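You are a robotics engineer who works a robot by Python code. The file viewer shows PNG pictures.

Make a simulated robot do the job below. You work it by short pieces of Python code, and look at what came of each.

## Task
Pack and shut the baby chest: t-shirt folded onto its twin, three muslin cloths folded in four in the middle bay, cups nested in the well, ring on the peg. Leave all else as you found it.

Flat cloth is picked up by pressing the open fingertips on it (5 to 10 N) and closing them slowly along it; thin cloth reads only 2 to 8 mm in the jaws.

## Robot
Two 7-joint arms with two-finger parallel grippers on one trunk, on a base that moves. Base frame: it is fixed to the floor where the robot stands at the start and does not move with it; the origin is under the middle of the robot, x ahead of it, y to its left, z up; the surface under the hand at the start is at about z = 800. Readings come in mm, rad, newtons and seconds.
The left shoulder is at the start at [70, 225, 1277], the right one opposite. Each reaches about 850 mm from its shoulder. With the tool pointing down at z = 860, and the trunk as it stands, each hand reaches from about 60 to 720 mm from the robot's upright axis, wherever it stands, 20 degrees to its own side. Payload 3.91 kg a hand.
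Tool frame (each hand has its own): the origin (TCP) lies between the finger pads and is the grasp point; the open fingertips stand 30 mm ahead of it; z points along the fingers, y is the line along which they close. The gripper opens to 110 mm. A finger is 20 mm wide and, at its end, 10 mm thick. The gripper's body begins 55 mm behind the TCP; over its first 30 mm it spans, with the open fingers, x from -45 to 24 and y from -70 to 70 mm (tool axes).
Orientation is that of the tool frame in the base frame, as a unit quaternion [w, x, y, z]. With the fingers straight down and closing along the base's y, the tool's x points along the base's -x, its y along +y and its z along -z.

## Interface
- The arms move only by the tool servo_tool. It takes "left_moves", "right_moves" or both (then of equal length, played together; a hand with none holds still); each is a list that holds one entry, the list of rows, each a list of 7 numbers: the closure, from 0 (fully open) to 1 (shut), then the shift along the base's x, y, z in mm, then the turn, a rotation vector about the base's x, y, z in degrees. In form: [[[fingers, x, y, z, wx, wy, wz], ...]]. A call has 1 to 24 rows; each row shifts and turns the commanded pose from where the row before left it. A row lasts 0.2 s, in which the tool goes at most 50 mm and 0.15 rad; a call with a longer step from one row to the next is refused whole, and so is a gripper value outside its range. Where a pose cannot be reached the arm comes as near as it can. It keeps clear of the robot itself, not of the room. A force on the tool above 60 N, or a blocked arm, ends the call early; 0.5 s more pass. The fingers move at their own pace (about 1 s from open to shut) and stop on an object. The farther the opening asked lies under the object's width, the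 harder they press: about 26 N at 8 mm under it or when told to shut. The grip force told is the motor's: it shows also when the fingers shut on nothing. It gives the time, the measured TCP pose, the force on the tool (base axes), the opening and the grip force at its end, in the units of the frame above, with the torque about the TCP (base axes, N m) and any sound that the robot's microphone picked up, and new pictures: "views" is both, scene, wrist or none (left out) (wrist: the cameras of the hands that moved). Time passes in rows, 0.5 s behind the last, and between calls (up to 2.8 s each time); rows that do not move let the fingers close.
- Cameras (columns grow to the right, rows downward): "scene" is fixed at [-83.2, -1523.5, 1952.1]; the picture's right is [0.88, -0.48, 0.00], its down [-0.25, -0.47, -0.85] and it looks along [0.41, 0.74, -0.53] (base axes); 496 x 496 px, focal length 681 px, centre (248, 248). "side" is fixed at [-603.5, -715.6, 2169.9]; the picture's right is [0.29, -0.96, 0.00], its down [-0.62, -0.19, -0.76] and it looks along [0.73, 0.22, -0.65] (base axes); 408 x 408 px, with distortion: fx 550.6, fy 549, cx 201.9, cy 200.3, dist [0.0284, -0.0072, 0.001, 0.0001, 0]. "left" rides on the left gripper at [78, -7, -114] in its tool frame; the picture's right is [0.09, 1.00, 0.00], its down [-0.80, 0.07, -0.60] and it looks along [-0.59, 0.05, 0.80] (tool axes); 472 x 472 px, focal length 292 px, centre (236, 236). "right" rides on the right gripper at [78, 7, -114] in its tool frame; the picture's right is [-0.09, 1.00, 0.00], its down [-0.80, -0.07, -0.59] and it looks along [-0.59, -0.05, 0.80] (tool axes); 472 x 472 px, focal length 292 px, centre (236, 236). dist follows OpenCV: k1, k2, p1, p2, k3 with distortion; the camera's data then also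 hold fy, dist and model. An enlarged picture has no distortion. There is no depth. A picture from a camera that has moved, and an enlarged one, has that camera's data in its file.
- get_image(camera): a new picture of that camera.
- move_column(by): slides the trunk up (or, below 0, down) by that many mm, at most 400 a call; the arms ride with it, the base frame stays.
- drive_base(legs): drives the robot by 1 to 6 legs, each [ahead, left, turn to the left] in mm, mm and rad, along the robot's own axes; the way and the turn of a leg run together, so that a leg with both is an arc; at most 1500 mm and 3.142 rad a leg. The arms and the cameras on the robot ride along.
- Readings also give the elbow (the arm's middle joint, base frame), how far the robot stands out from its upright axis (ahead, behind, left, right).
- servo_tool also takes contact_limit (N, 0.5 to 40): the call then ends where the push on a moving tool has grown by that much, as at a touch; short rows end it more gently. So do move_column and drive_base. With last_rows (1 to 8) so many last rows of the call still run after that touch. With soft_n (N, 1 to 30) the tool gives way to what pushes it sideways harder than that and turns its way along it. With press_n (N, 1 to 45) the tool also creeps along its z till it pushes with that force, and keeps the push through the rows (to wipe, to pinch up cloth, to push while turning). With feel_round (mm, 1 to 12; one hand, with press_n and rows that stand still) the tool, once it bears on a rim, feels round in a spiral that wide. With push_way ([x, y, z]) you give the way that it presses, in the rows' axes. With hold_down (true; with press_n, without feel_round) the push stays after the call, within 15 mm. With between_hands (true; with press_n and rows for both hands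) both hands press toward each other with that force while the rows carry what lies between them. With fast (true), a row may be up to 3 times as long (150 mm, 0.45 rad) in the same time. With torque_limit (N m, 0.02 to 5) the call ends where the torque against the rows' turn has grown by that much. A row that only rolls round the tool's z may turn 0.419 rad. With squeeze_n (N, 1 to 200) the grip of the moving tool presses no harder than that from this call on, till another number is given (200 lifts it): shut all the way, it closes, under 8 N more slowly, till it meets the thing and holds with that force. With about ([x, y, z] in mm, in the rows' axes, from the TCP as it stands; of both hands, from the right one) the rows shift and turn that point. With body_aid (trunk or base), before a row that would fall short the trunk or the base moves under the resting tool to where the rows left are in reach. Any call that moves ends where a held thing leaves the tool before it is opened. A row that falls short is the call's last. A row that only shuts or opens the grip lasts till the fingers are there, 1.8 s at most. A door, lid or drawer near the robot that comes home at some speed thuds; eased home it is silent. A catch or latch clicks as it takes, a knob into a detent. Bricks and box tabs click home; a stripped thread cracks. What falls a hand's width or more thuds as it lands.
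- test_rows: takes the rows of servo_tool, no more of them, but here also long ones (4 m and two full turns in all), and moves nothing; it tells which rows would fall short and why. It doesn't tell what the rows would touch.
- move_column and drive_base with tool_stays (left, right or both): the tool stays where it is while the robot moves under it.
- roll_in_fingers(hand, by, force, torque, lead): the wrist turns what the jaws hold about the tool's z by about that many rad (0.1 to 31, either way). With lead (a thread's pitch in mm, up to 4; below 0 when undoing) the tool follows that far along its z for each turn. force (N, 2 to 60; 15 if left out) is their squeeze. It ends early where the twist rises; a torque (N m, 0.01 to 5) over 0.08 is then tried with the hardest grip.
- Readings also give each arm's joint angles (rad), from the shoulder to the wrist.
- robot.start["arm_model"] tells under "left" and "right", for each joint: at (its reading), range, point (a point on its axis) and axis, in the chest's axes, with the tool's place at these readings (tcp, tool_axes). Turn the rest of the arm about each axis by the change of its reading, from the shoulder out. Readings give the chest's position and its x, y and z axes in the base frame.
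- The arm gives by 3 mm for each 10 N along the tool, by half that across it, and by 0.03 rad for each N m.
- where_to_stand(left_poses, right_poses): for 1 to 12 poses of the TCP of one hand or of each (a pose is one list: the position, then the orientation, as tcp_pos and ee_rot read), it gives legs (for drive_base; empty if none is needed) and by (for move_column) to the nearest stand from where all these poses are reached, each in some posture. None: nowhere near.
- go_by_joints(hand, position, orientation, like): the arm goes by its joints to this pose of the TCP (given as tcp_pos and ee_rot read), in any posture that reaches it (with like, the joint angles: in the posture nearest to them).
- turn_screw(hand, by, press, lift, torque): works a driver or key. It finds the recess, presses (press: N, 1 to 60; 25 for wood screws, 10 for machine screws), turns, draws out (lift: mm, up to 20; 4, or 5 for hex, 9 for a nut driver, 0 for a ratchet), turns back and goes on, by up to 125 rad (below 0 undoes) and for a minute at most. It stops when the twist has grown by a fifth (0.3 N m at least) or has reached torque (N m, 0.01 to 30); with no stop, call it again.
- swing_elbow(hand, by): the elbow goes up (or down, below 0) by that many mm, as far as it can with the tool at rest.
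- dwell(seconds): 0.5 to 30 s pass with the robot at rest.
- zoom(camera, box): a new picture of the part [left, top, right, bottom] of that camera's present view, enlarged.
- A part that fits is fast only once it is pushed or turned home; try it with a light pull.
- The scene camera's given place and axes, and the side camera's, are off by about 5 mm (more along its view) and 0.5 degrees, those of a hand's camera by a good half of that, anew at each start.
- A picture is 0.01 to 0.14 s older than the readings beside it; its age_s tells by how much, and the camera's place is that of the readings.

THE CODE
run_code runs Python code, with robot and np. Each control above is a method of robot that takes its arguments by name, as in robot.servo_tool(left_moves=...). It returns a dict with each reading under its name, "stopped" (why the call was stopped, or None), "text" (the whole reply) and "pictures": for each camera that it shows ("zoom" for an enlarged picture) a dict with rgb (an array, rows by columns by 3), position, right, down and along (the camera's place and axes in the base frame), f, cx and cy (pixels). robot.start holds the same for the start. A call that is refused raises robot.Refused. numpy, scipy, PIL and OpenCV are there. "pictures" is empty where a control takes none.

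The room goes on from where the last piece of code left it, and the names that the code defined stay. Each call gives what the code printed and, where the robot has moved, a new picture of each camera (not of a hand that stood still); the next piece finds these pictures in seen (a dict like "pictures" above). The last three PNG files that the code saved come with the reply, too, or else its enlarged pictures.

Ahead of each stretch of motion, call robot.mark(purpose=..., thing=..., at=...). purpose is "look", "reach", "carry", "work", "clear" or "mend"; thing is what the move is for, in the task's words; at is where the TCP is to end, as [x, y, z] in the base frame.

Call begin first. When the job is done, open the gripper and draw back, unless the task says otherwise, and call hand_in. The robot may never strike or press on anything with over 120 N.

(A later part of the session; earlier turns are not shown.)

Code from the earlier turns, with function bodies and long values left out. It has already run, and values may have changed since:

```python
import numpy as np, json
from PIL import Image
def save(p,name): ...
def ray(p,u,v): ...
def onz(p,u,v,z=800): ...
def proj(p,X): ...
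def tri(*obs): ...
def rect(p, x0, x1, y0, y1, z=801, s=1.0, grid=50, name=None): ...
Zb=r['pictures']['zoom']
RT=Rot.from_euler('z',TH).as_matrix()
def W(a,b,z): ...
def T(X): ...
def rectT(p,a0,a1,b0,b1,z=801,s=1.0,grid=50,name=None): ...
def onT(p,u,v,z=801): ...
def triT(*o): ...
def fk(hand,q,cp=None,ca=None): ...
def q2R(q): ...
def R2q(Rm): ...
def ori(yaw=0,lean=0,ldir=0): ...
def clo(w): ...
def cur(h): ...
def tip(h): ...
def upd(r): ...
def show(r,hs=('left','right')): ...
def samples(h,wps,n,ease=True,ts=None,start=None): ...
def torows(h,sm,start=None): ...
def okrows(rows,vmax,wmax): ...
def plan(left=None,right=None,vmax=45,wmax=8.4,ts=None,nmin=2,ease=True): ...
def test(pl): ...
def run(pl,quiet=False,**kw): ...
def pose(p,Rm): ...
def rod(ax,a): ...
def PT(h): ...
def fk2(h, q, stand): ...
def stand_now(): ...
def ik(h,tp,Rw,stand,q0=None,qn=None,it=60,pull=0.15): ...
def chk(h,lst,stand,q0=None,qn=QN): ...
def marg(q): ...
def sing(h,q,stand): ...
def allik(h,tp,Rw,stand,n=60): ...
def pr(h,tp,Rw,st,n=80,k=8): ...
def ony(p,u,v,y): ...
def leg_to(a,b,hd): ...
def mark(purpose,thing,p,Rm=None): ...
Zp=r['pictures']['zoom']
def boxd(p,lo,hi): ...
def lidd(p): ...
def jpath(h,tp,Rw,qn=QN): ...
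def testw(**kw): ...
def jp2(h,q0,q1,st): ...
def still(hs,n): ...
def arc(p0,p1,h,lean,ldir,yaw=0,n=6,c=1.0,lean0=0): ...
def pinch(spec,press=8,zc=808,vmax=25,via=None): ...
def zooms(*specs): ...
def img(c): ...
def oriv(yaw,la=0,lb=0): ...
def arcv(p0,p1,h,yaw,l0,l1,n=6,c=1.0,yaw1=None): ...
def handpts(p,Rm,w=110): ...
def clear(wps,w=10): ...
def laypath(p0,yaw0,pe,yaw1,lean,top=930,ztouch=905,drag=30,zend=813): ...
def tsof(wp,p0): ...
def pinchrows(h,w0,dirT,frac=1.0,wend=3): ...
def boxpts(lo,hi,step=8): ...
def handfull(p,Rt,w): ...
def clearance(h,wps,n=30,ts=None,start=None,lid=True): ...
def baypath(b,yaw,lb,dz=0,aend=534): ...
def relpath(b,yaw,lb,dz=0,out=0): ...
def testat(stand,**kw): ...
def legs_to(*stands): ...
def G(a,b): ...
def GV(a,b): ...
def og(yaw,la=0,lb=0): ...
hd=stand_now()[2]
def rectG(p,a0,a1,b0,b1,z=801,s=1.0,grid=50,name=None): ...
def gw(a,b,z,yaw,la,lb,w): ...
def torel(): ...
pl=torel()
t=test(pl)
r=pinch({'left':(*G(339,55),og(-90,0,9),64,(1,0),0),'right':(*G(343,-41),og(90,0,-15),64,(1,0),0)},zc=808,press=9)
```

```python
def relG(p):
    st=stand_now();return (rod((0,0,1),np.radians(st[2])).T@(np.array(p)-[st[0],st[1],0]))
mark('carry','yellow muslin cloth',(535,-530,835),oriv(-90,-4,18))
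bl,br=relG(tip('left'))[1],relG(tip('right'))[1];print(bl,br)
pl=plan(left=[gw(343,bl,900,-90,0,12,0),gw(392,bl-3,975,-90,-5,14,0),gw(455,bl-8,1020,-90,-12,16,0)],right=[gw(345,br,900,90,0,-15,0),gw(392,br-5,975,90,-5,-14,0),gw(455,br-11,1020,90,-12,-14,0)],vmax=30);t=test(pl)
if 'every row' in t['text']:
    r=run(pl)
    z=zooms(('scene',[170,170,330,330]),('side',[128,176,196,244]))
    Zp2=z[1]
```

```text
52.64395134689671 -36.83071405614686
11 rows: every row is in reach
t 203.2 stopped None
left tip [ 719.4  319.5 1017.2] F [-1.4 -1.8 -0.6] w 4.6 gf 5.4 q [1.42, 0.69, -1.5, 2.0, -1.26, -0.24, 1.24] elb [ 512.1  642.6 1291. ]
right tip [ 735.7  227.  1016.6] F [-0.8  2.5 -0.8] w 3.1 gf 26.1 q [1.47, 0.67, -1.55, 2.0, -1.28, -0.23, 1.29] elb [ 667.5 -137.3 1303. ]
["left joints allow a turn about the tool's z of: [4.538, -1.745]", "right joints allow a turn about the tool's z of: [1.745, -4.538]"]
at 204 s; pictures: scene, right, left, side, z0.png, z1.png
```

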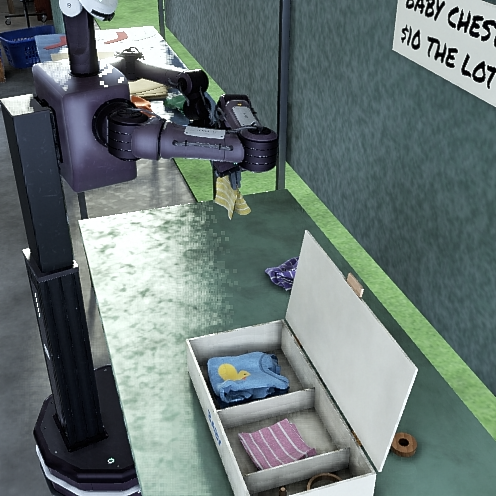

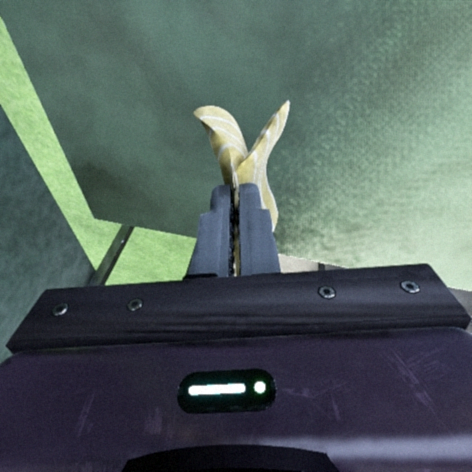

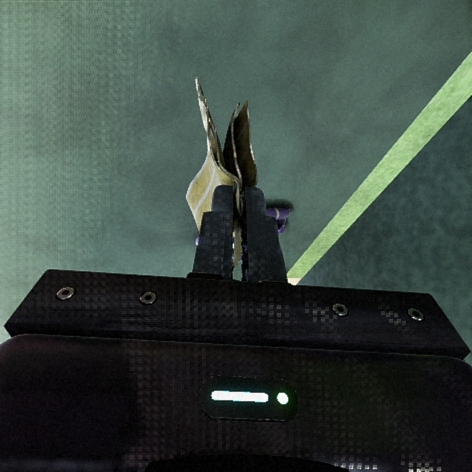

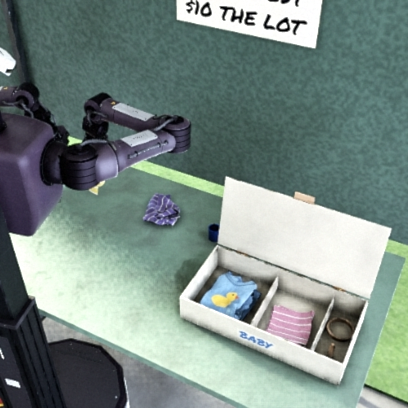

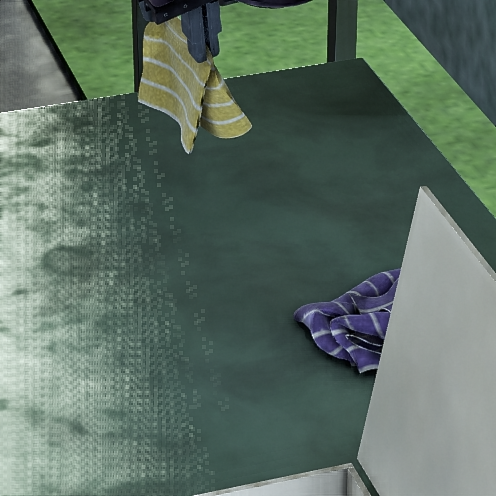

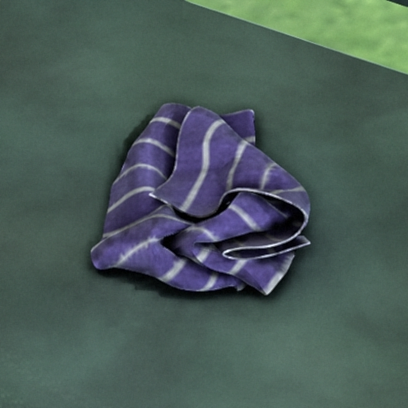

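```python
r=upd(robot.drive_base(legs=legs_to((140,-60,2),(100,-514,0))));show(r);print(stand_now())
if not r['stopped']:
    sep=tip('left')[1]-tip('right')[1];BC=-578;print(sep)
    pl=plan(left=[((600,BC+sep/2+5,1010),oriv(-90,-18,18),1),((630,BC+sep/2,978),oriv(-90,-24,18),1)],right=[((600,BC-sep/2+5,1010),oriv(90,-18,-13),1),((630,BC-sep/2,978),oriv(90,-24,-12),1)],vmax=26);t=test(pl)
    if 'every row' in t['text']:
        r=run(pl)
        z=zooms(('scene',[230,350,370,490]),('left',[100,40,340,280]),('right',[140,40,380,280]))
```

```text
t 208.7 stopped None
left tip [ 559.7 -481.8 1016.7] F [-1.  -1.2 -0.7] w 4.6 gf 5.1 q [1.42, 0.69, -1.5, 2.0, -1.26, -0.24, 1.24] elb [ 417.7 -125.  1291. ]
right tip [ 558.5 -575.9 1016.2] F [ 0.4  3.3 -1.1] w 3.1 gf 26.2 q [1.47, 0.67, -1.55, 2.0, -1.28, -0.23, 1.29] elb [ 422.5 -920.1 1303. ]
[]
(np.float64(105.82657114591551), np.float64(-527.2565379770065), np.float64(0.045125923749842485), 1327.0)
94.03988115918378
5 rows: every row is in reach
t 210.3 stopped None
left tip [ 630.7 -530.9  977.8] F [-2.4 -0.8  0.7] w 4.6 gf 5.5 q [1.33, 0.54, -1.58, 1.79, -1.0, -0.49, 1.06] elb [ 435.2 -161.6 1263. ]
right tip [ 629.9 -624.8  978. ] F [ 1.2  2.2 -0.9] w 3.1 gf 26.2 q [1.38, 0.79, -1.61, 1.91, -1.03, -0.46, 0.98] elb [ 397.  -948.9 1283. ]
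["left joints allow a turn about the tool's z of: [4.538, -2.443]", "right joints allow a turn about the tool's z of: [2.094, -4.363]"]
at 211 s; pictures: scene, right, left, side, z0.png, z1.png, z2.png
```

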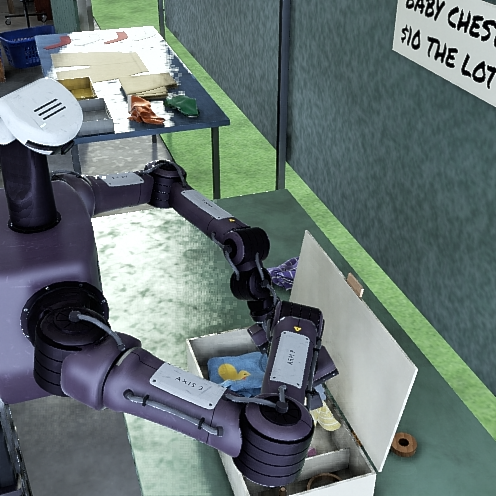

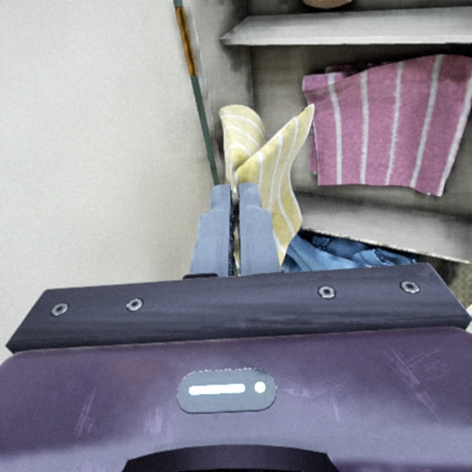

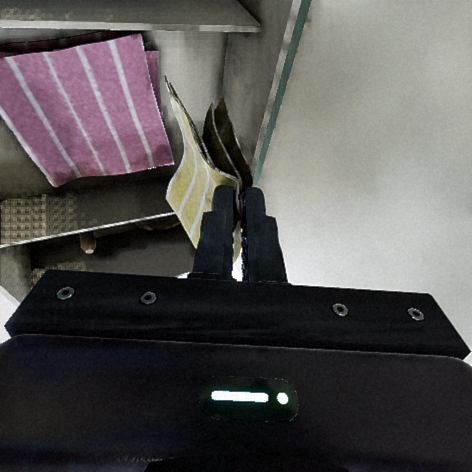

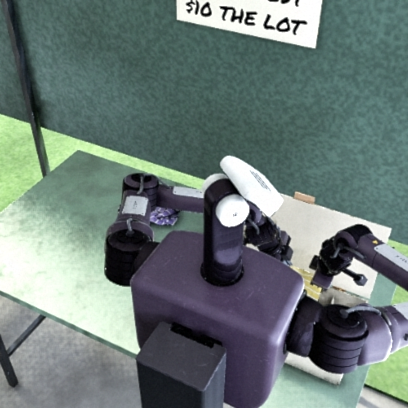

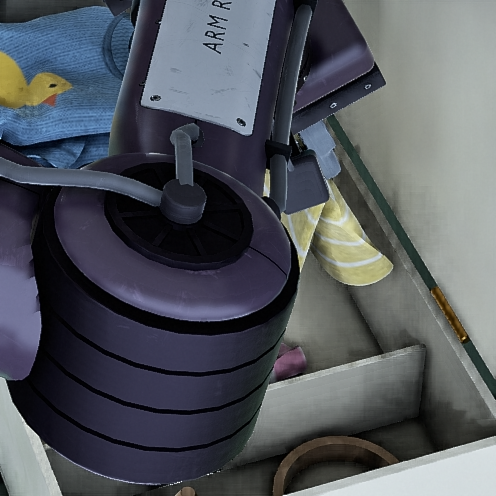

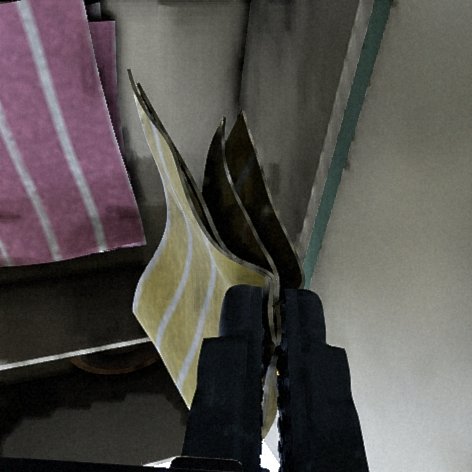

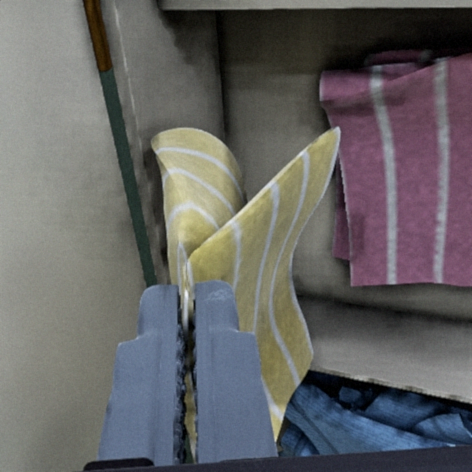

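```python
pl_,pr_=seen['left'],seen['right']
print('fold-side near corner',triT((z[2],338,129),(z[1],134,311)))
print('open-side near corner',triT((z[2],313,357),(z[1],128,70)))
print('fold-side far',triT((z[2],152,145),(z[0],393,268)))
print('pink back R',triT((pr_,303,79),(pl_,174,163),(z[0],305,349)))
print('pink back L',triT((pr_,319,185),(pl_,143,34)))
print('pink front L',triT((pr_,441,196),(pl_,3,57)))
print('pink front R',triT((pr_,468,57),(pl_,55,186)))
```

```text
fold-side near corner (array([ 612.8, -630.6,  880.1]), [1.5, 1.5])
open-side near corner (array([ 616.5, -512.6,  881.7]), [0.3, 0.3])
fold-side far (array([ 688. , -620.1,  880.6]), [0.7, 0.7])
pink back R (array([ 630.8, -627.9,  836.1]), [3.3, 1.6, 2.5])
pink back L (array([ 612.5, -512.1,  820.5]), [2.8, 2.8])
pink front L (array([ 508.1, -526.4,  825.2]), [12.5, 12.5])
pink front R (array([ 517.2, -643.4,  825.8]), [2.3, 2.3])
at 211 s; pictures: none, as the robot has not moved
```

```python
def baypath2(b,yaw,lb,dz=0,aend=531):
    return [((647,b,942+dz),oriv(yaw,-26,lb),1),((643,b,920+dz),oriv(yaw,-26,lb),1),((608,b,899+dz),oriv(yaw,-22,lb),1),((570,b,871+dz),oriv(yaw,-16,lb),1),((aend+10,b,850+dz),oriv(yaw,-10,lb),1),((aend,b,845+dz),oriv(yaw,-8,lb),1)]
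BC=-579;sep=94
Lw=baypath2(BC+sep/2,-90,17);Rw_=baypath2(BC-sep/2,90,-12)
c1=clearance('left',Lw);c2=clearance('right',Rw_)
pl=plan(left=Lw,right=Rw_,vmax=20,ts=tsof(Lw,tip('left')));t=test(pl)
if 'every row' in t['text'] and min(c1,c2)>=4:
    r=run(pl)
    rectT(img('left'),430,720,-720,-440,z=828,s=2.5,grid=20,name='m2.png')
    rectT(img('right'),430,720,-720,-440,z=828,s=2.5,grid=20,name='m3.png')
```

```text
left {'front': 13, 'back': 38, 'lw': 121, 'rw': 210, 'd1': 21, 'd2': 123, 'lid': 40}
right {'front': 17, 'back': 39, 'lw': 324, 'rw': 38, 'd1': 121, 'd2': 23, 'lid': 40}
13 rows: every row is in reach
t 214.0 stopped None
left tip [ 530.  -531.9  845.6] F [ 1.2 -0.5  0.3] w 4.6 gf 5.7 q [1.13, 0.5, -1.72, 1.71, -0.9, -0.42, 1.02] elb [ 422.4 -175.  1207. ]
right tip [ 531.1 -625.7  845.2] F [ 2.   1.6 -0.3] w 3.1 gf 25.3 q [1.18, 0.75, -1.76, 1.82, -0.92, -0.39, 0.92] elb [ 391.2 -938.7 1233. ]
["left joints allow a turn about the tool's z of: [4.538, -3.491]", "right joints allow a turn about the tool's z of: [2.269, -4.189]"]
at 214 s; pictures: scene, right, left, side, m2.png, m3.png
```

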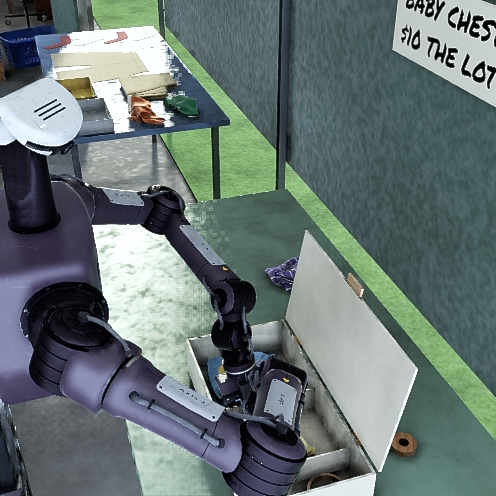

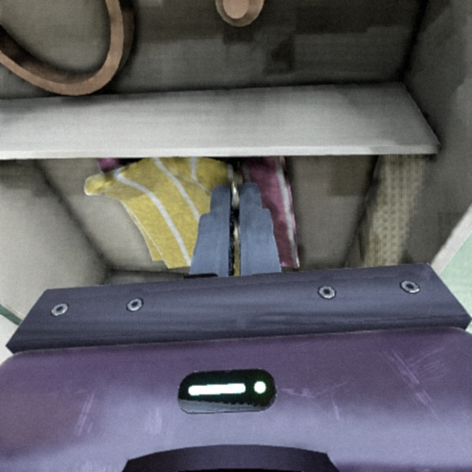

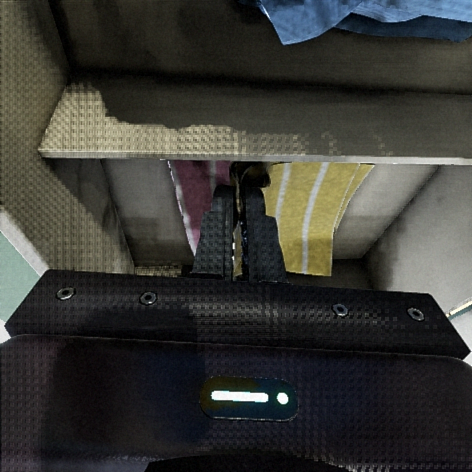

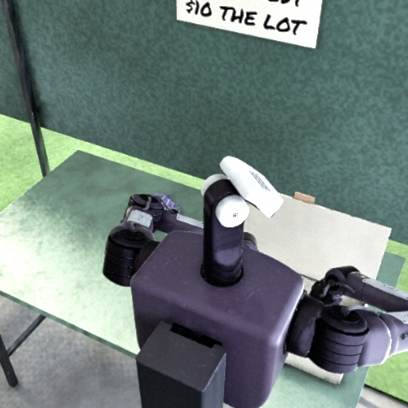

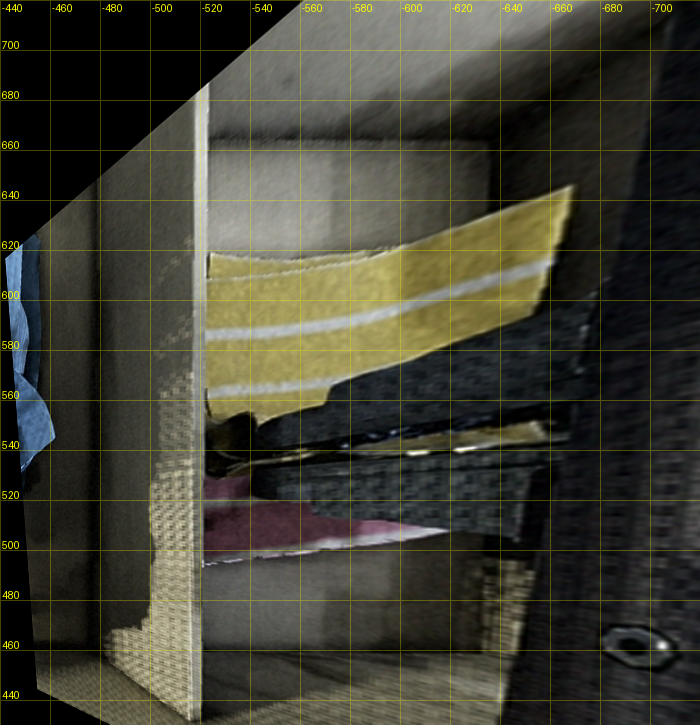

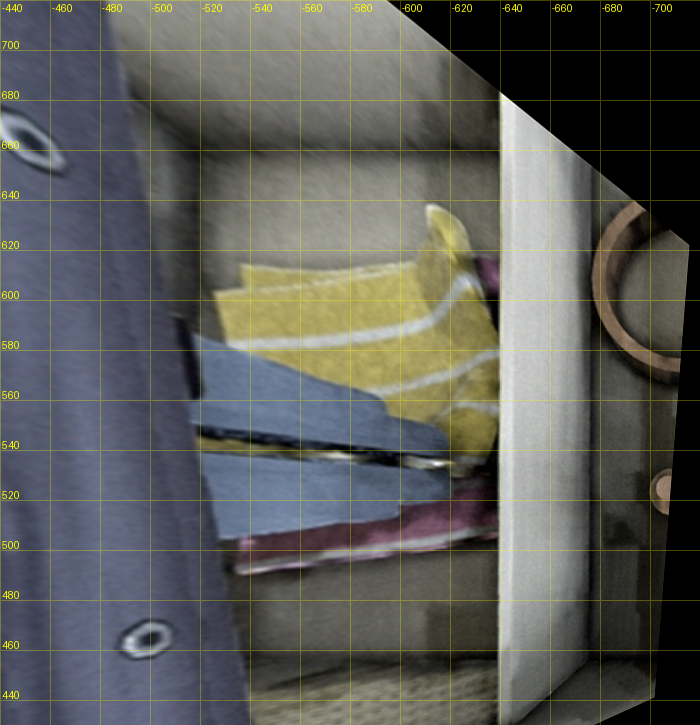

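```python
mark('clear','yellow muslin cloth',(500,-520,940),oriv(-90,0,12))
Lw=relpath(BC+sep/2,-90,17,15,12);Rw_=relpath(BC-sep/2,90,-12,15,-12);tsr=[0.35,0.55,0.72,1]
c1=clearance('left',Lw,ts=tsr);c2=clearance('right',Rw_,ts=tsr)
pl=plan(left=Lw,right=Rw_,vmax=28,ts=tsr,nmin=12);t=test(pl)
if 'every row' in t['text'] and min(c1,c2)>=4:
    r=run(pl)
    z=zooms(('left',[180,30,420,270]),('right',[50,50,290,290]))
```

```text
left {'front': 8, 'back': 93, 'lw': 122, 'rw': 210, 'd1': 21, 'd2': 123, 'lid': 100}
right {'front': 8, 'back': 94, 'lw': 324, 'rw': 39, 'd1': 122, 'd2': 23, 'lid': 101}
12 rows: every row is in reach
t 217.0 stopped None
left tip [ 500.8 -519.2  940.1] F [-0.3  0.5 -0.4] w 35.5 gf 0.1 q [1.32, 0.48, -1.62, 1.86, -1.26, -0.21, 1.32] elb [ 442.3 -178.6 1260. ]
right tip [ 500.6 -638.8  940.1] F [-0.7  1.3 -1.3] w 36.2 gf 0.0 q [1.35, 0.78, -1.65, 2.0, -1.28, -0.18, 1.18] elb [ 397.7 -946.7 1278. ]
["left joints allow a turn about the tool's z of: [4.712, -1.745]", "right joints allow a turn about the tool's z of: [1.745, -4.363]"]
at 217 s; pictures: scene, right, left, side, z0.png, z1.png
```

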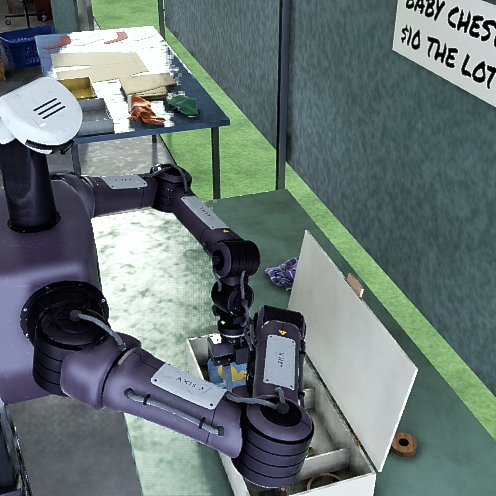

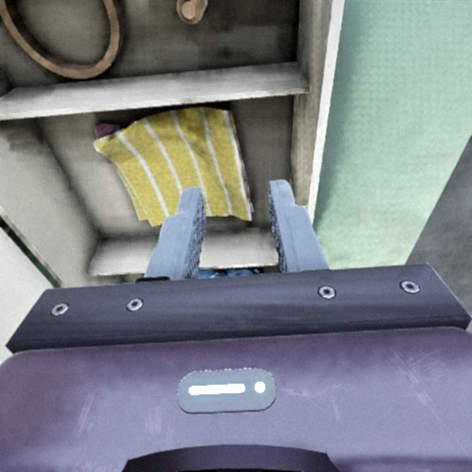

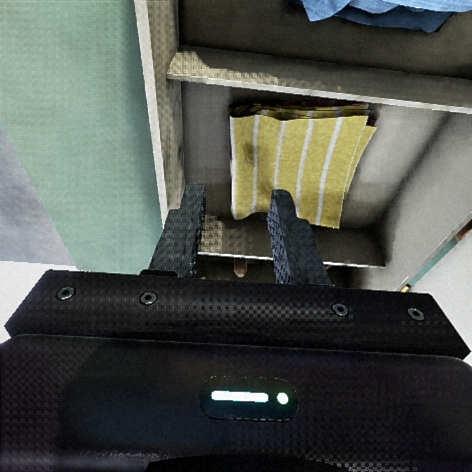

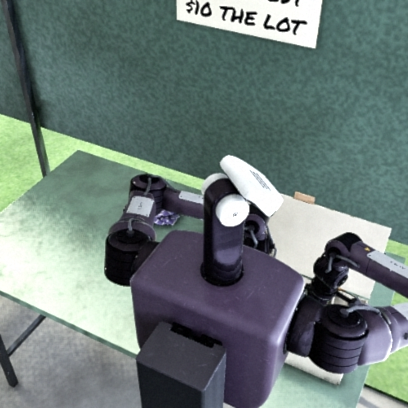

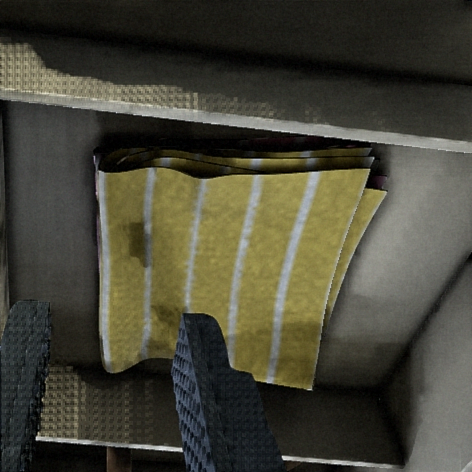

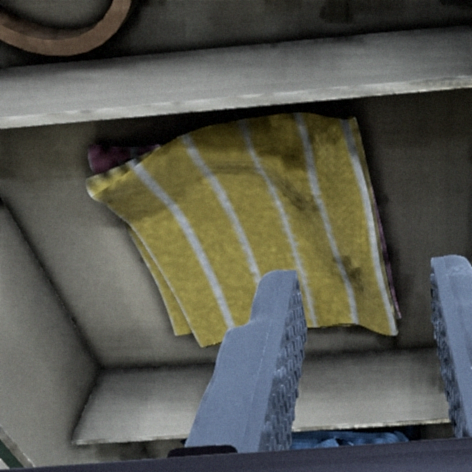

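```python
print('C1',triT((Zp,327,216),(Zb,326,234),(Zp2,150,194)))
print('C2',triT((Zp,35,215),(Zp2,310,243)))
print('hairpin',triT((Zp,146,128),(Zb,157,138),(Zp2,223,254)))
print('loop far',triT((Zp,40,240),(Zb,48,222),(Zp2,308,215)))
print('rim stripe1',triT((Zp,267,209),(Zb,273,219),(Zp2,186,208)))
print('C3?',triT((Zp,255,446),(Zb,253,417),(Zp2,253,111)))
print('fold tip',triT((Zp,322,420),(Zb,317,403),(Zp2,194,109)))
print('near R',triT((Zp,67,104),(Zb,95,96),(Zp2,267,293)))
print('near L',triT((Zp,368,62),(Zb,377,99),(Zp2,94,262)))
print('far L',triT((Zp,398,418),(Zb,392,407),(Zp2,163,105)))
print('small',triT((Zp,121,105),(Zb,146,102),(Zp2,238,290)))
def big(p,name,k=2):
    Image.fromarray(np.asarray(p['rgb']).astype(np.uint8)).resize((p['rgb'].shape[1]*k,p['rgb'].shape[0]*k),Image.LANCZOS).save(name)
big(Zp,'z0.png');big(Zp2,'z1.png');big(Zb,'z2.png')
```

```text
C1 (array([839.9,  65.4, 804.4]), [0.9, 3.2, 2.8])
C2 (array([850.7, -44.1, 797.5]), [2.4, 2.4])
hairpin (array([806.1,  -8.3, 811.6]), [0.2, 3.5, 3.5])
loop far (array([849.5, -43.5, 822.7]), [0.3, 2.4, 2.7])
rim stripe1 (array([843.2,  42.9, 797.9]), [1.5, 2.7, 1.6])
C3? (array([957.8,  57.3, 790.7]), [1.2, 4.3, 5.0])
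fold tip (array([929.2,  81.6, 805.6]), [3.3, 3.9, 7.2])
near R (array([809.9, -36.4, 787.3]), [0.6, 3.0, 3.5])
near L (array([782.4,  72.4, 789.2]), [0.9, 2.5, 2.3])
far L (array([944. , 118.3, 782.1]), [0.9, 3.9, 4.2])
small (array([810.7, -15.9, 781.5]), [0.7, 3.8, 4.4])
at 217 s; pictures: z0.png, z1.png, z2.png
```

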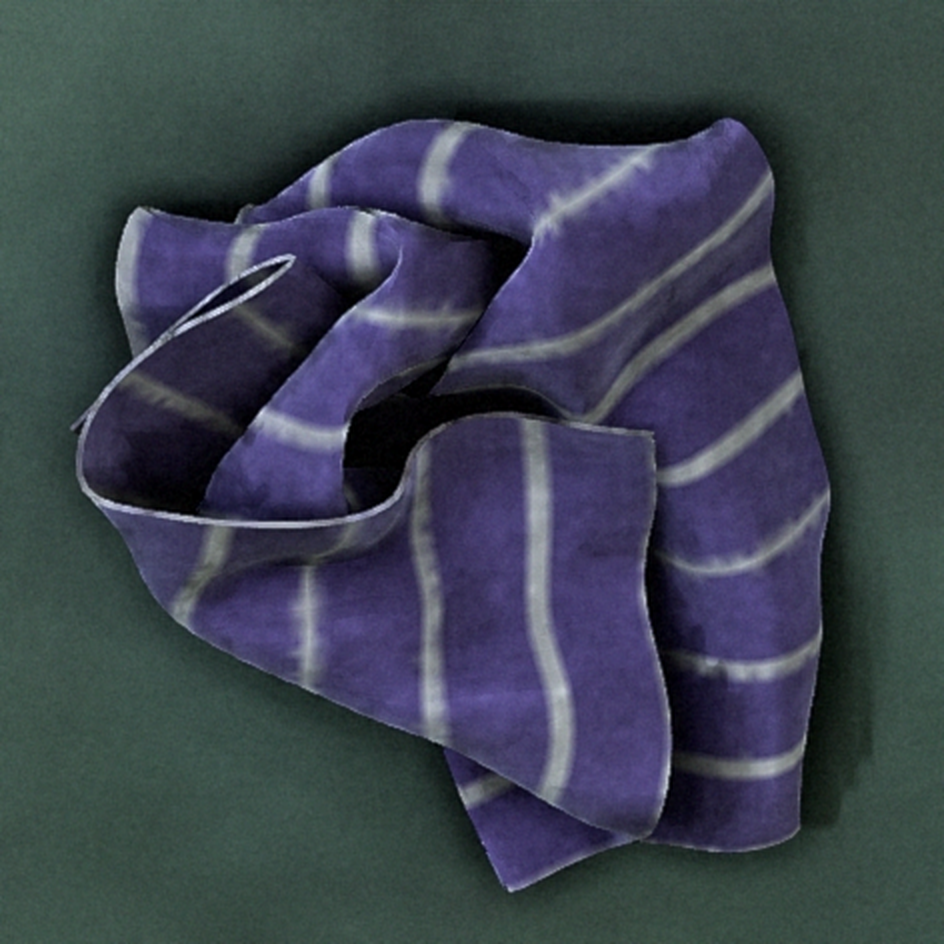

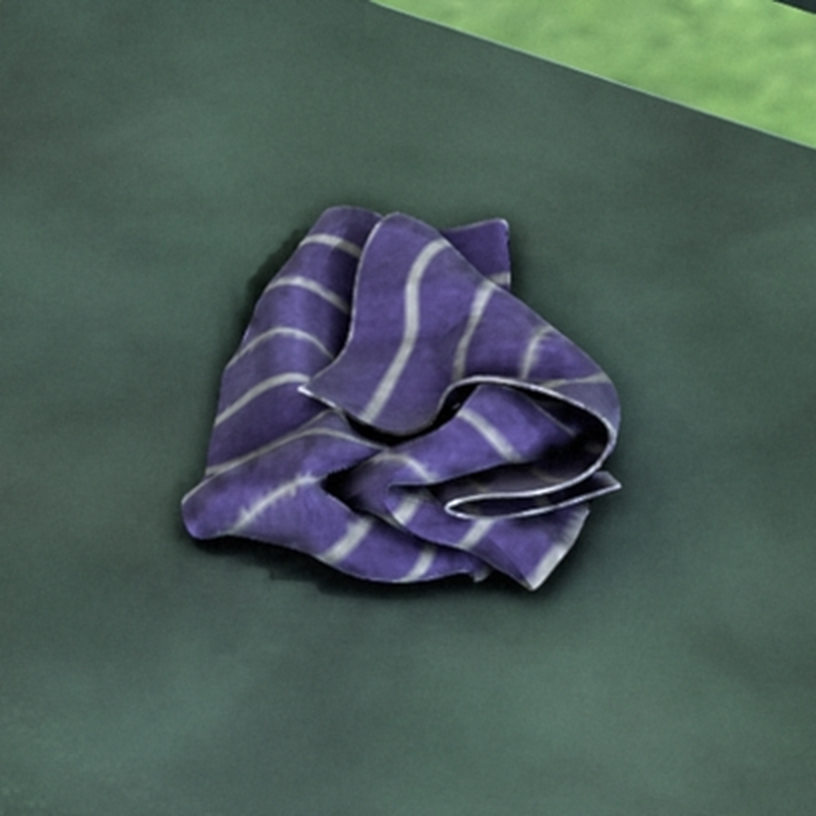

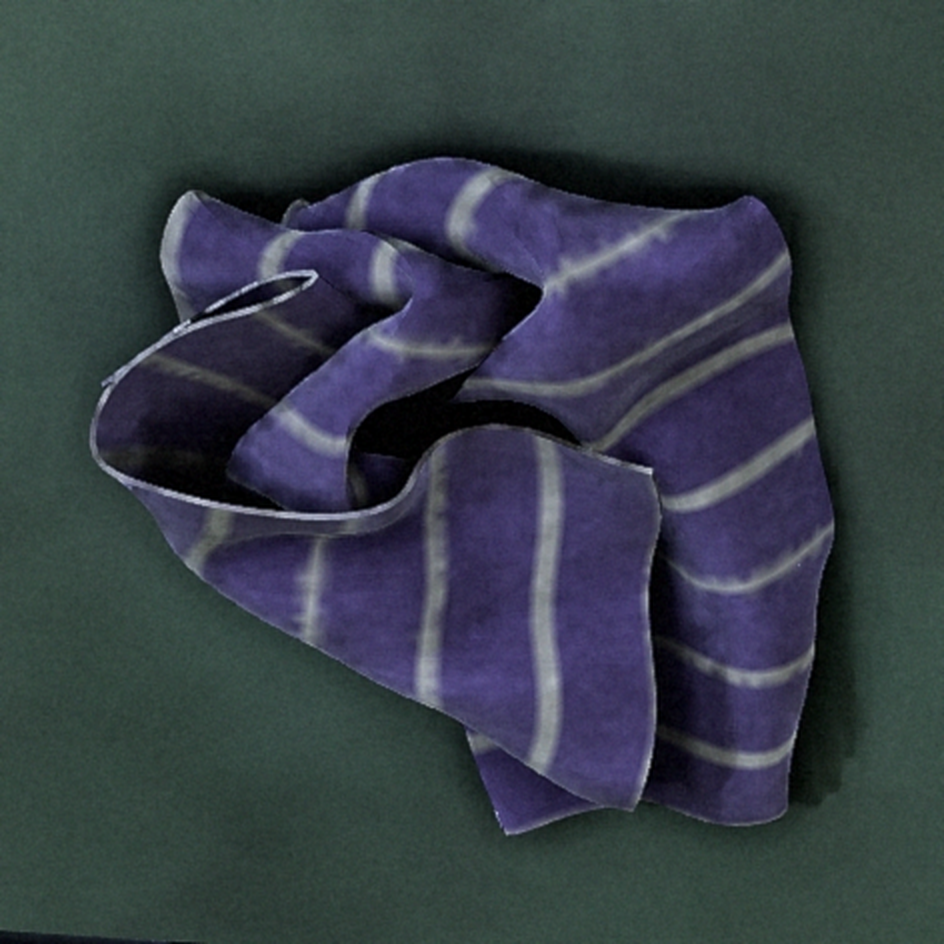

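```python
mark('reach','purple muslin cloth',(840,60,825))
r=upd(robot.drive_base(legs=legs_to((150,-120,0),(290,20,0))));show(r);print(stand_now())
if not r['stopped']:
    pl=plan(left=[((800,95,905),oriv(-55,-12,12),clo(36))],right=[((805,-85,905),oriv(55,-12,-12),clo(30))]);t=test(pl)
    if 'every row' in t['text']:
        r=run(pl)
```

```text
t 220.6 stopped None
left tip [688.8  24.1 938.5] F [ 0.6  0.5 -1.5] w 35.5 gf 0.1 q [1.32, 0.48, -1.62, 1.87, -1.26, -0.22, 1.33] elb [ 633.1  362.3 1259. ]
right tip [686.8 -95.5 939.4] F [-0.4 -0.8 -0.5] w 36.2 gf 0.1 q [1.35, 0.79, -1.65, 2.01, -1.28, -0.19, 1.18] elb [ 577.5 -406.8 1278. ]
[]
(np.float64(292.9584927080948), np.float64(22.706200699393627), np.float64(-0.6997192099202284), 1327.8)
6 rows: every row is in reach
t 222.2 stopped None
left tip [797.7  92.2 905.9] F [-0.8 -0.1  0.1] w 35.5 gf 0.0 q [1.22, 0.64, -1.57, 1.68, -1.09, -0.36, 1.54] elb [ 604.6  404.  1241. ]
right tip [803.  -88.1 904.9] F [-0.7  1.5  0.2] w 30.2 gf 0.1 q [1.25, 0.7, -1.6, 1.68, -1.04, -0.31, 1.46] elb [ 587.2 -386.8 1250. ]
["left joints allow a turn about the tool's z of: [5.061, -1.571]", "right joints allow a turn about the tool's z of: [1.745, -4.887]"]
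at 222 s; pictures: scene, right, left, side
```

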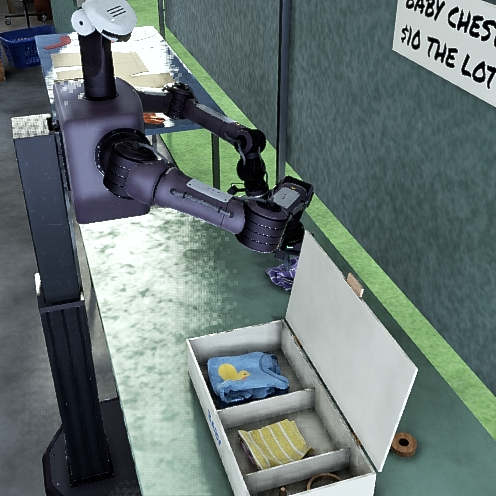

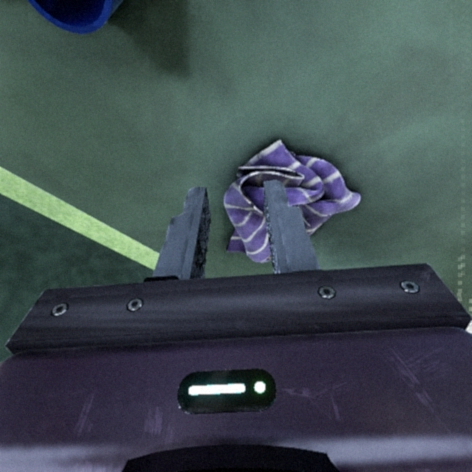

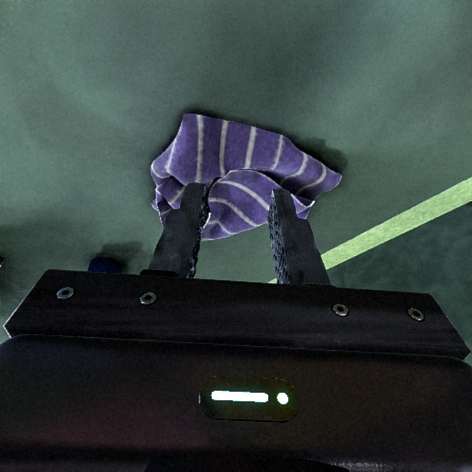

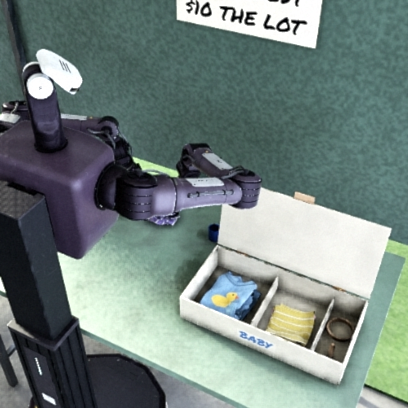

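```python
zl=robot.zoom(camera='left',box=[145,90,345,290])['pictures']['zoom'];zr=robot.zoom(camera='right',box=[215,125,365,275])['pictures']['zoom']
big(zl,'z0.png');big(zr,'z1.png')
```

```text
at 222 s; pictures: z0.png, z1.png
```

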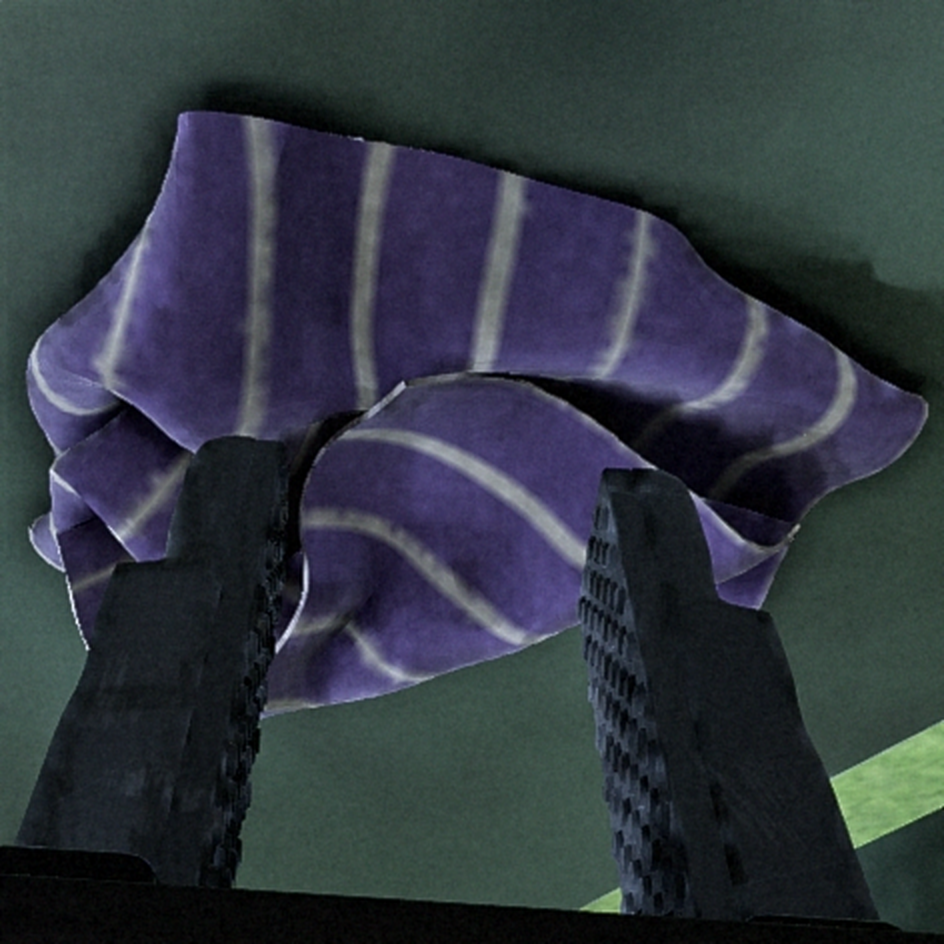

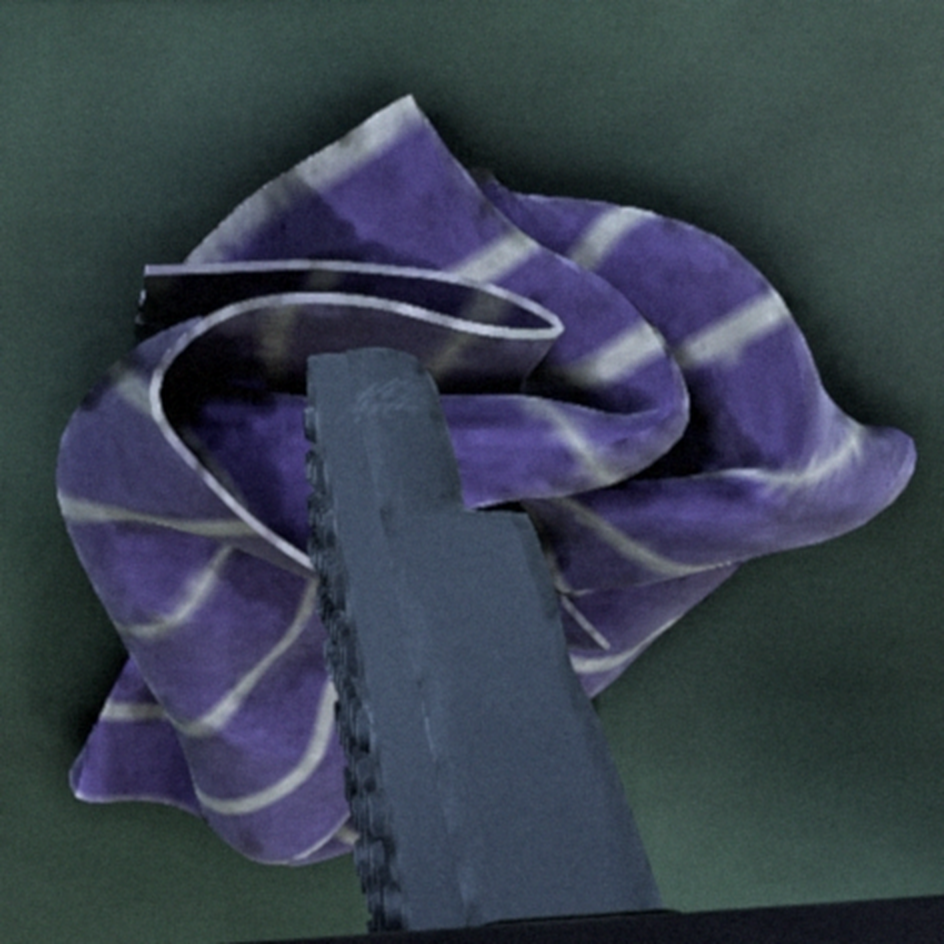

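```python
def tp(*o): return triT(*[(p,u/k,v/k) for p,u,v,k in o])
print('C1',tp((zl,406,381,2),(zr,607,647,2),(Zp,654,432,2)),tp((zl,406,381,2),(zr,607,647,2)))
print('C2',tp((zr,146,268,2),(Zp,72,430,2)),tp((zr,146,268,2),(Zb,104,386,2)))
print('hairpin',tp((zr,562,328,2),(zl,52,470,2),(Zp,293,258,2)))
print('rim s1 near C2',tp((zr,322,265,2),(Zp,150,352,2)))
print('loop rim',tp((zr,287,300,2),(Zp,124,373,2)),tp((zr,157,405,2),(Zp,82,480,2)))
print('C3',tp((zr,76,793,2),(Zp,511,890,2),(zl,762,607,2)),tp((zr,76,793,2),(Zp,511,890,2)))
print('rim stripe1',tp((zl,343,434,2),(Zp,532,420,2)))
print('rim stripe2',tp((zl,302,519,2),(Zp,421,452,2)))
print('fold tip',tp((zl,797,527,2),(Zp,645,840,2)))
print('near R',tp((zr,410,97,2),(Zp,135,208,2),(zl,30,532,2)))
print('near L',tp((zl,183,115,2),(Zp,736,122,2),(zr,912,450,2)))
print('far L',tp((zl,926,403,2),(Zp,797,835,2)))
print('ridge under C1 s',tp((zl,482,370,2),(Zp,660,476,2)),tp((zl,368,405,2),(Zp,592,417,2)),tp((zl,603,375,2),(Zp,665,562,2)))
```

```text
C1 (array([825.7,  58. , 829.8]), [2.2, 3.0, 2.7]) (array([825.5,  56. , 829.3]), [2.0, 2.0])
C2 (array([841.2, -45.6, 815.8]), [1.8, 1.8]) (array([840.8, -45.4, 816.4]), [1.7, 1.7])
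hairpin (array([795.4,  -8.8, 825.9]), [0.2, 4.4, 4.2])
rim s1 near C2 (array([820.7, -32.9, 820. ]), [2.8, 2.8])
loop rim (array([822.4, -37.6, 828.6]), [1.5, 1.5]) (array([838.8, -43.8, 842.1]), [0.5, 0.5])
C3 (array([938.4,  50.5, 817.6]), [3.1, 2.6, 2.2]) (array([943.1,  54.6, 810.8]), [1.3, 1.3])
rim stripe1 (array([826.8,  38.1, 828.9]), [0.1, 0.1])
rim stripe2 (array([832.7,  18.1, 832.6]), [0.4, 0.4])
fold tip (array([916.9,  75.3, 827.6]), [1.2, 1.2])
near R (array([799.7, -39.8, 809.5]), [3.1, 2.2, 2.3])
near L (array([772.9,  65.3, 810.5]), [2.3, 3.0, 3.0])
far L (array([919. , 108. , 817.7]), [1.8, 1.8])
ridge under C1 s (array([837.8,  64.3, 826.5]), [0.4, 0.4]) (array([824.2,  48.5, 831.7]), [0.4, 0.4]) (array([862.9,  71.4, 815.2]), [1.0, 1.0])
at 222 s; pictures: none, as the robot has not moved
```

```python
def curve3(pA,ptsA,pB,ptsB,k=2):
    B=np.array(ptsB,float)/k;t=np.linspace(0,len(B)-1,200);Bs=np.stack([np.interp(t,np.arange(len(B)),B[:,i]) for i in(0,1)],1)
    for u,v in ptsA:
        best=min((triT((pA,u/k,v/k),(pB,*b)) for b in Bs),key=lambda x:np.linalg.norm(x[1]) )
        print('  ',best)
def tri(*obs):
    A=np.zeros((3,3));b=np.zeros(3);rs=[]
    for p,u,v in obs:
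        o,d=ray(p,u,v);M=np.eye(3)-np.outer(d,d);A+=M;b+=M@o;rs.append((o,M))
    X=np.linalg.solve(A,b)
    return X,[round(float(np.linalg.norm(M@(X-o))),2) for o,M in rs]
print('C1 pair',tp((zl,406,381,2),(Zp,654,432,2)))
print('plain edge');curve3(Zp,[(657,500),(648,570),(647,620),(665,700),(670,770)],zl,[(406,381),(450,375),(490,373),(530,381),(570,402),(610,435),(650,467),(700,500),(750,540),(797,527)])
print('stripe on roll A');curve3(Zp,[(800,380),(750,425),(700,462),(662,476)],zl,[(515,175),(500,270),(482,370)])
print('stripe on roll B');curve3(Zp,[(826,497),(780,545),(720,570),(668,565)],zl,[(645,213),(635,300),(603,375)])
print('stripe on roll C');curve3(Zp,[(818,640),(750,668),(680,660)],zl,[(755,300),(745,370),(700,405),(640,440)])
print('stripe on roll 0');curve3(Zp,[(770,272),(700,310),(640,365),(595,415)],zl,[(380,145),(365,280),(368,405)])
print('stripe1 on flap');curve3(Zp,[(532,425),(538,520),(542,620),(562,700)],zl,[(343,434),(420,440),(480,470),(580,555)])
```

```text
C1 pair (array([824. ,  59.5, 835.6]), [0.2, 0.2])
plain edge
   (array([843.2,  64.9, 825.1]), [0.01, 0.01])
   (array([859.7,  66.5, 822.4]), [0.02, 0.02])
   (array([868.7,  67.5, 825.8]), [0.1, 0.1])
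   (array([880.7,  72. , 835.1]), [0.02, 0.02])
   (array([893. ,  74.6, 840.6]), [0.05, 0.05])
stripe on roll A
   (array([823.1,  90.2, 811.6]), [0.3, 0.3])
   (array([828.5,  80.5, 820.2]), [0.0, 0.0])
   (array([833.6,  71. , 826.8]), [0.02, 0.02])
   (array([838.1,  64.9, 824.9]), [0.02, 0.02])
stripe on roll B
   (array([845.1,  99.3, 814.9]), [0.01, 0.01])
   (array([849.7,  89.5, 826.8]), [0.0, 0.0])
   (array([854.6,  78.5, 829.1]), [0.2, 0.2])
   (array([865.6,  73.1, 809.3]), [0.0, 0.0])
stripe on roll C
   (array([855.6,  94.1, 851. ]), [0.01, 0.01])
   (array([881.4,  91.1, 819.3]), [0.15, 0.15])
   (array([899.1,  84.4, 788.7]), [0.01, 0.01])
stripe on roll 0
   (array([801.8,  80.1, 811.7]), [0.35, 0.35])
   (array([809.6,  68.4, 812.8]), [0.01, 0.01])
   (array([817.1,  57.3, 822.2]), [0.01, 0.01])
   (array([824. ,  49.2, 830.2]), [0.03, 0.03])
stripe1 on flap
   (array([827.9,  38.3, 828.6]), [0.02, 0.02])
   (array([849.9,  43.4, 824.2]), [0.04, 0.04])
   (array([867.5,  46.4, 831.1]), [0.02, 0.02])
   (array([877.1,  50.6, 840.9]), [1.6, 1.6])
at 222 s; pictures: none, as the robot has not moved
```

```python
Rc=ori(-123,58,147);Rt=RT.T@Rc;print(Rt)
C1=np.array([824.5,59,833.])
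def c1pose(depth,w,under=3.5): return C1+Rt[:,2]*depth+Rt[:,1]*(w/2-under)
mark('reach','purple muslin cloth',c1pose(13,4),Rc)
wp=[((785,95,890),ori(-95,38,140),clo(26)),(c1pose(-22,26),Rc,clo(26))]
pl=plan(left=wp);t=test(pl)
testw(left=[w[:2] for w in wp]+[(c1pose(13,26),Rc),(c1pose(13,4),Rc),((800,100,880),ori(-115,50,140)),((765,150,895),ori(-110,40,120))])
if 'every row' in t['text']:
    r=run(pl)
    zl=robot.zoom(camera='left',box=[160,110,320,270])['pictures']['zoom'];zr=robot.zoom(camera='right',box=[250,150,400,300])['pictures']['zoom']
    big(zl,'z0.png');big(zr,'z1.png');print(proj(zl,W(*C1))*2,proj(zr,W(*C1))*2)
```

```text
[[ 0.5  0.4  0.7]
 [ 0.8 -0.3 -0.5]
 [-0.   0.8 -0.5]]
12 rows: every row is in reach
every row is in reach
t 225.0 stopped None
left tip [813.1  66.5 853. ] F [-2.8  1.4  1.3] w 26.4 gf 0.0 q [1.03, 0.72, -2.1, 1.69, 0.46, -0.48, -0.31] elb [ 565.1  426.5 1199. ]
["left joints allow a turn about the tool's z of: [2.967, -4.712]"]
[352.1 402.6] [393.1 523.8]
at 225 s; pictures: scene, left, side, z0.png, z1.png
```

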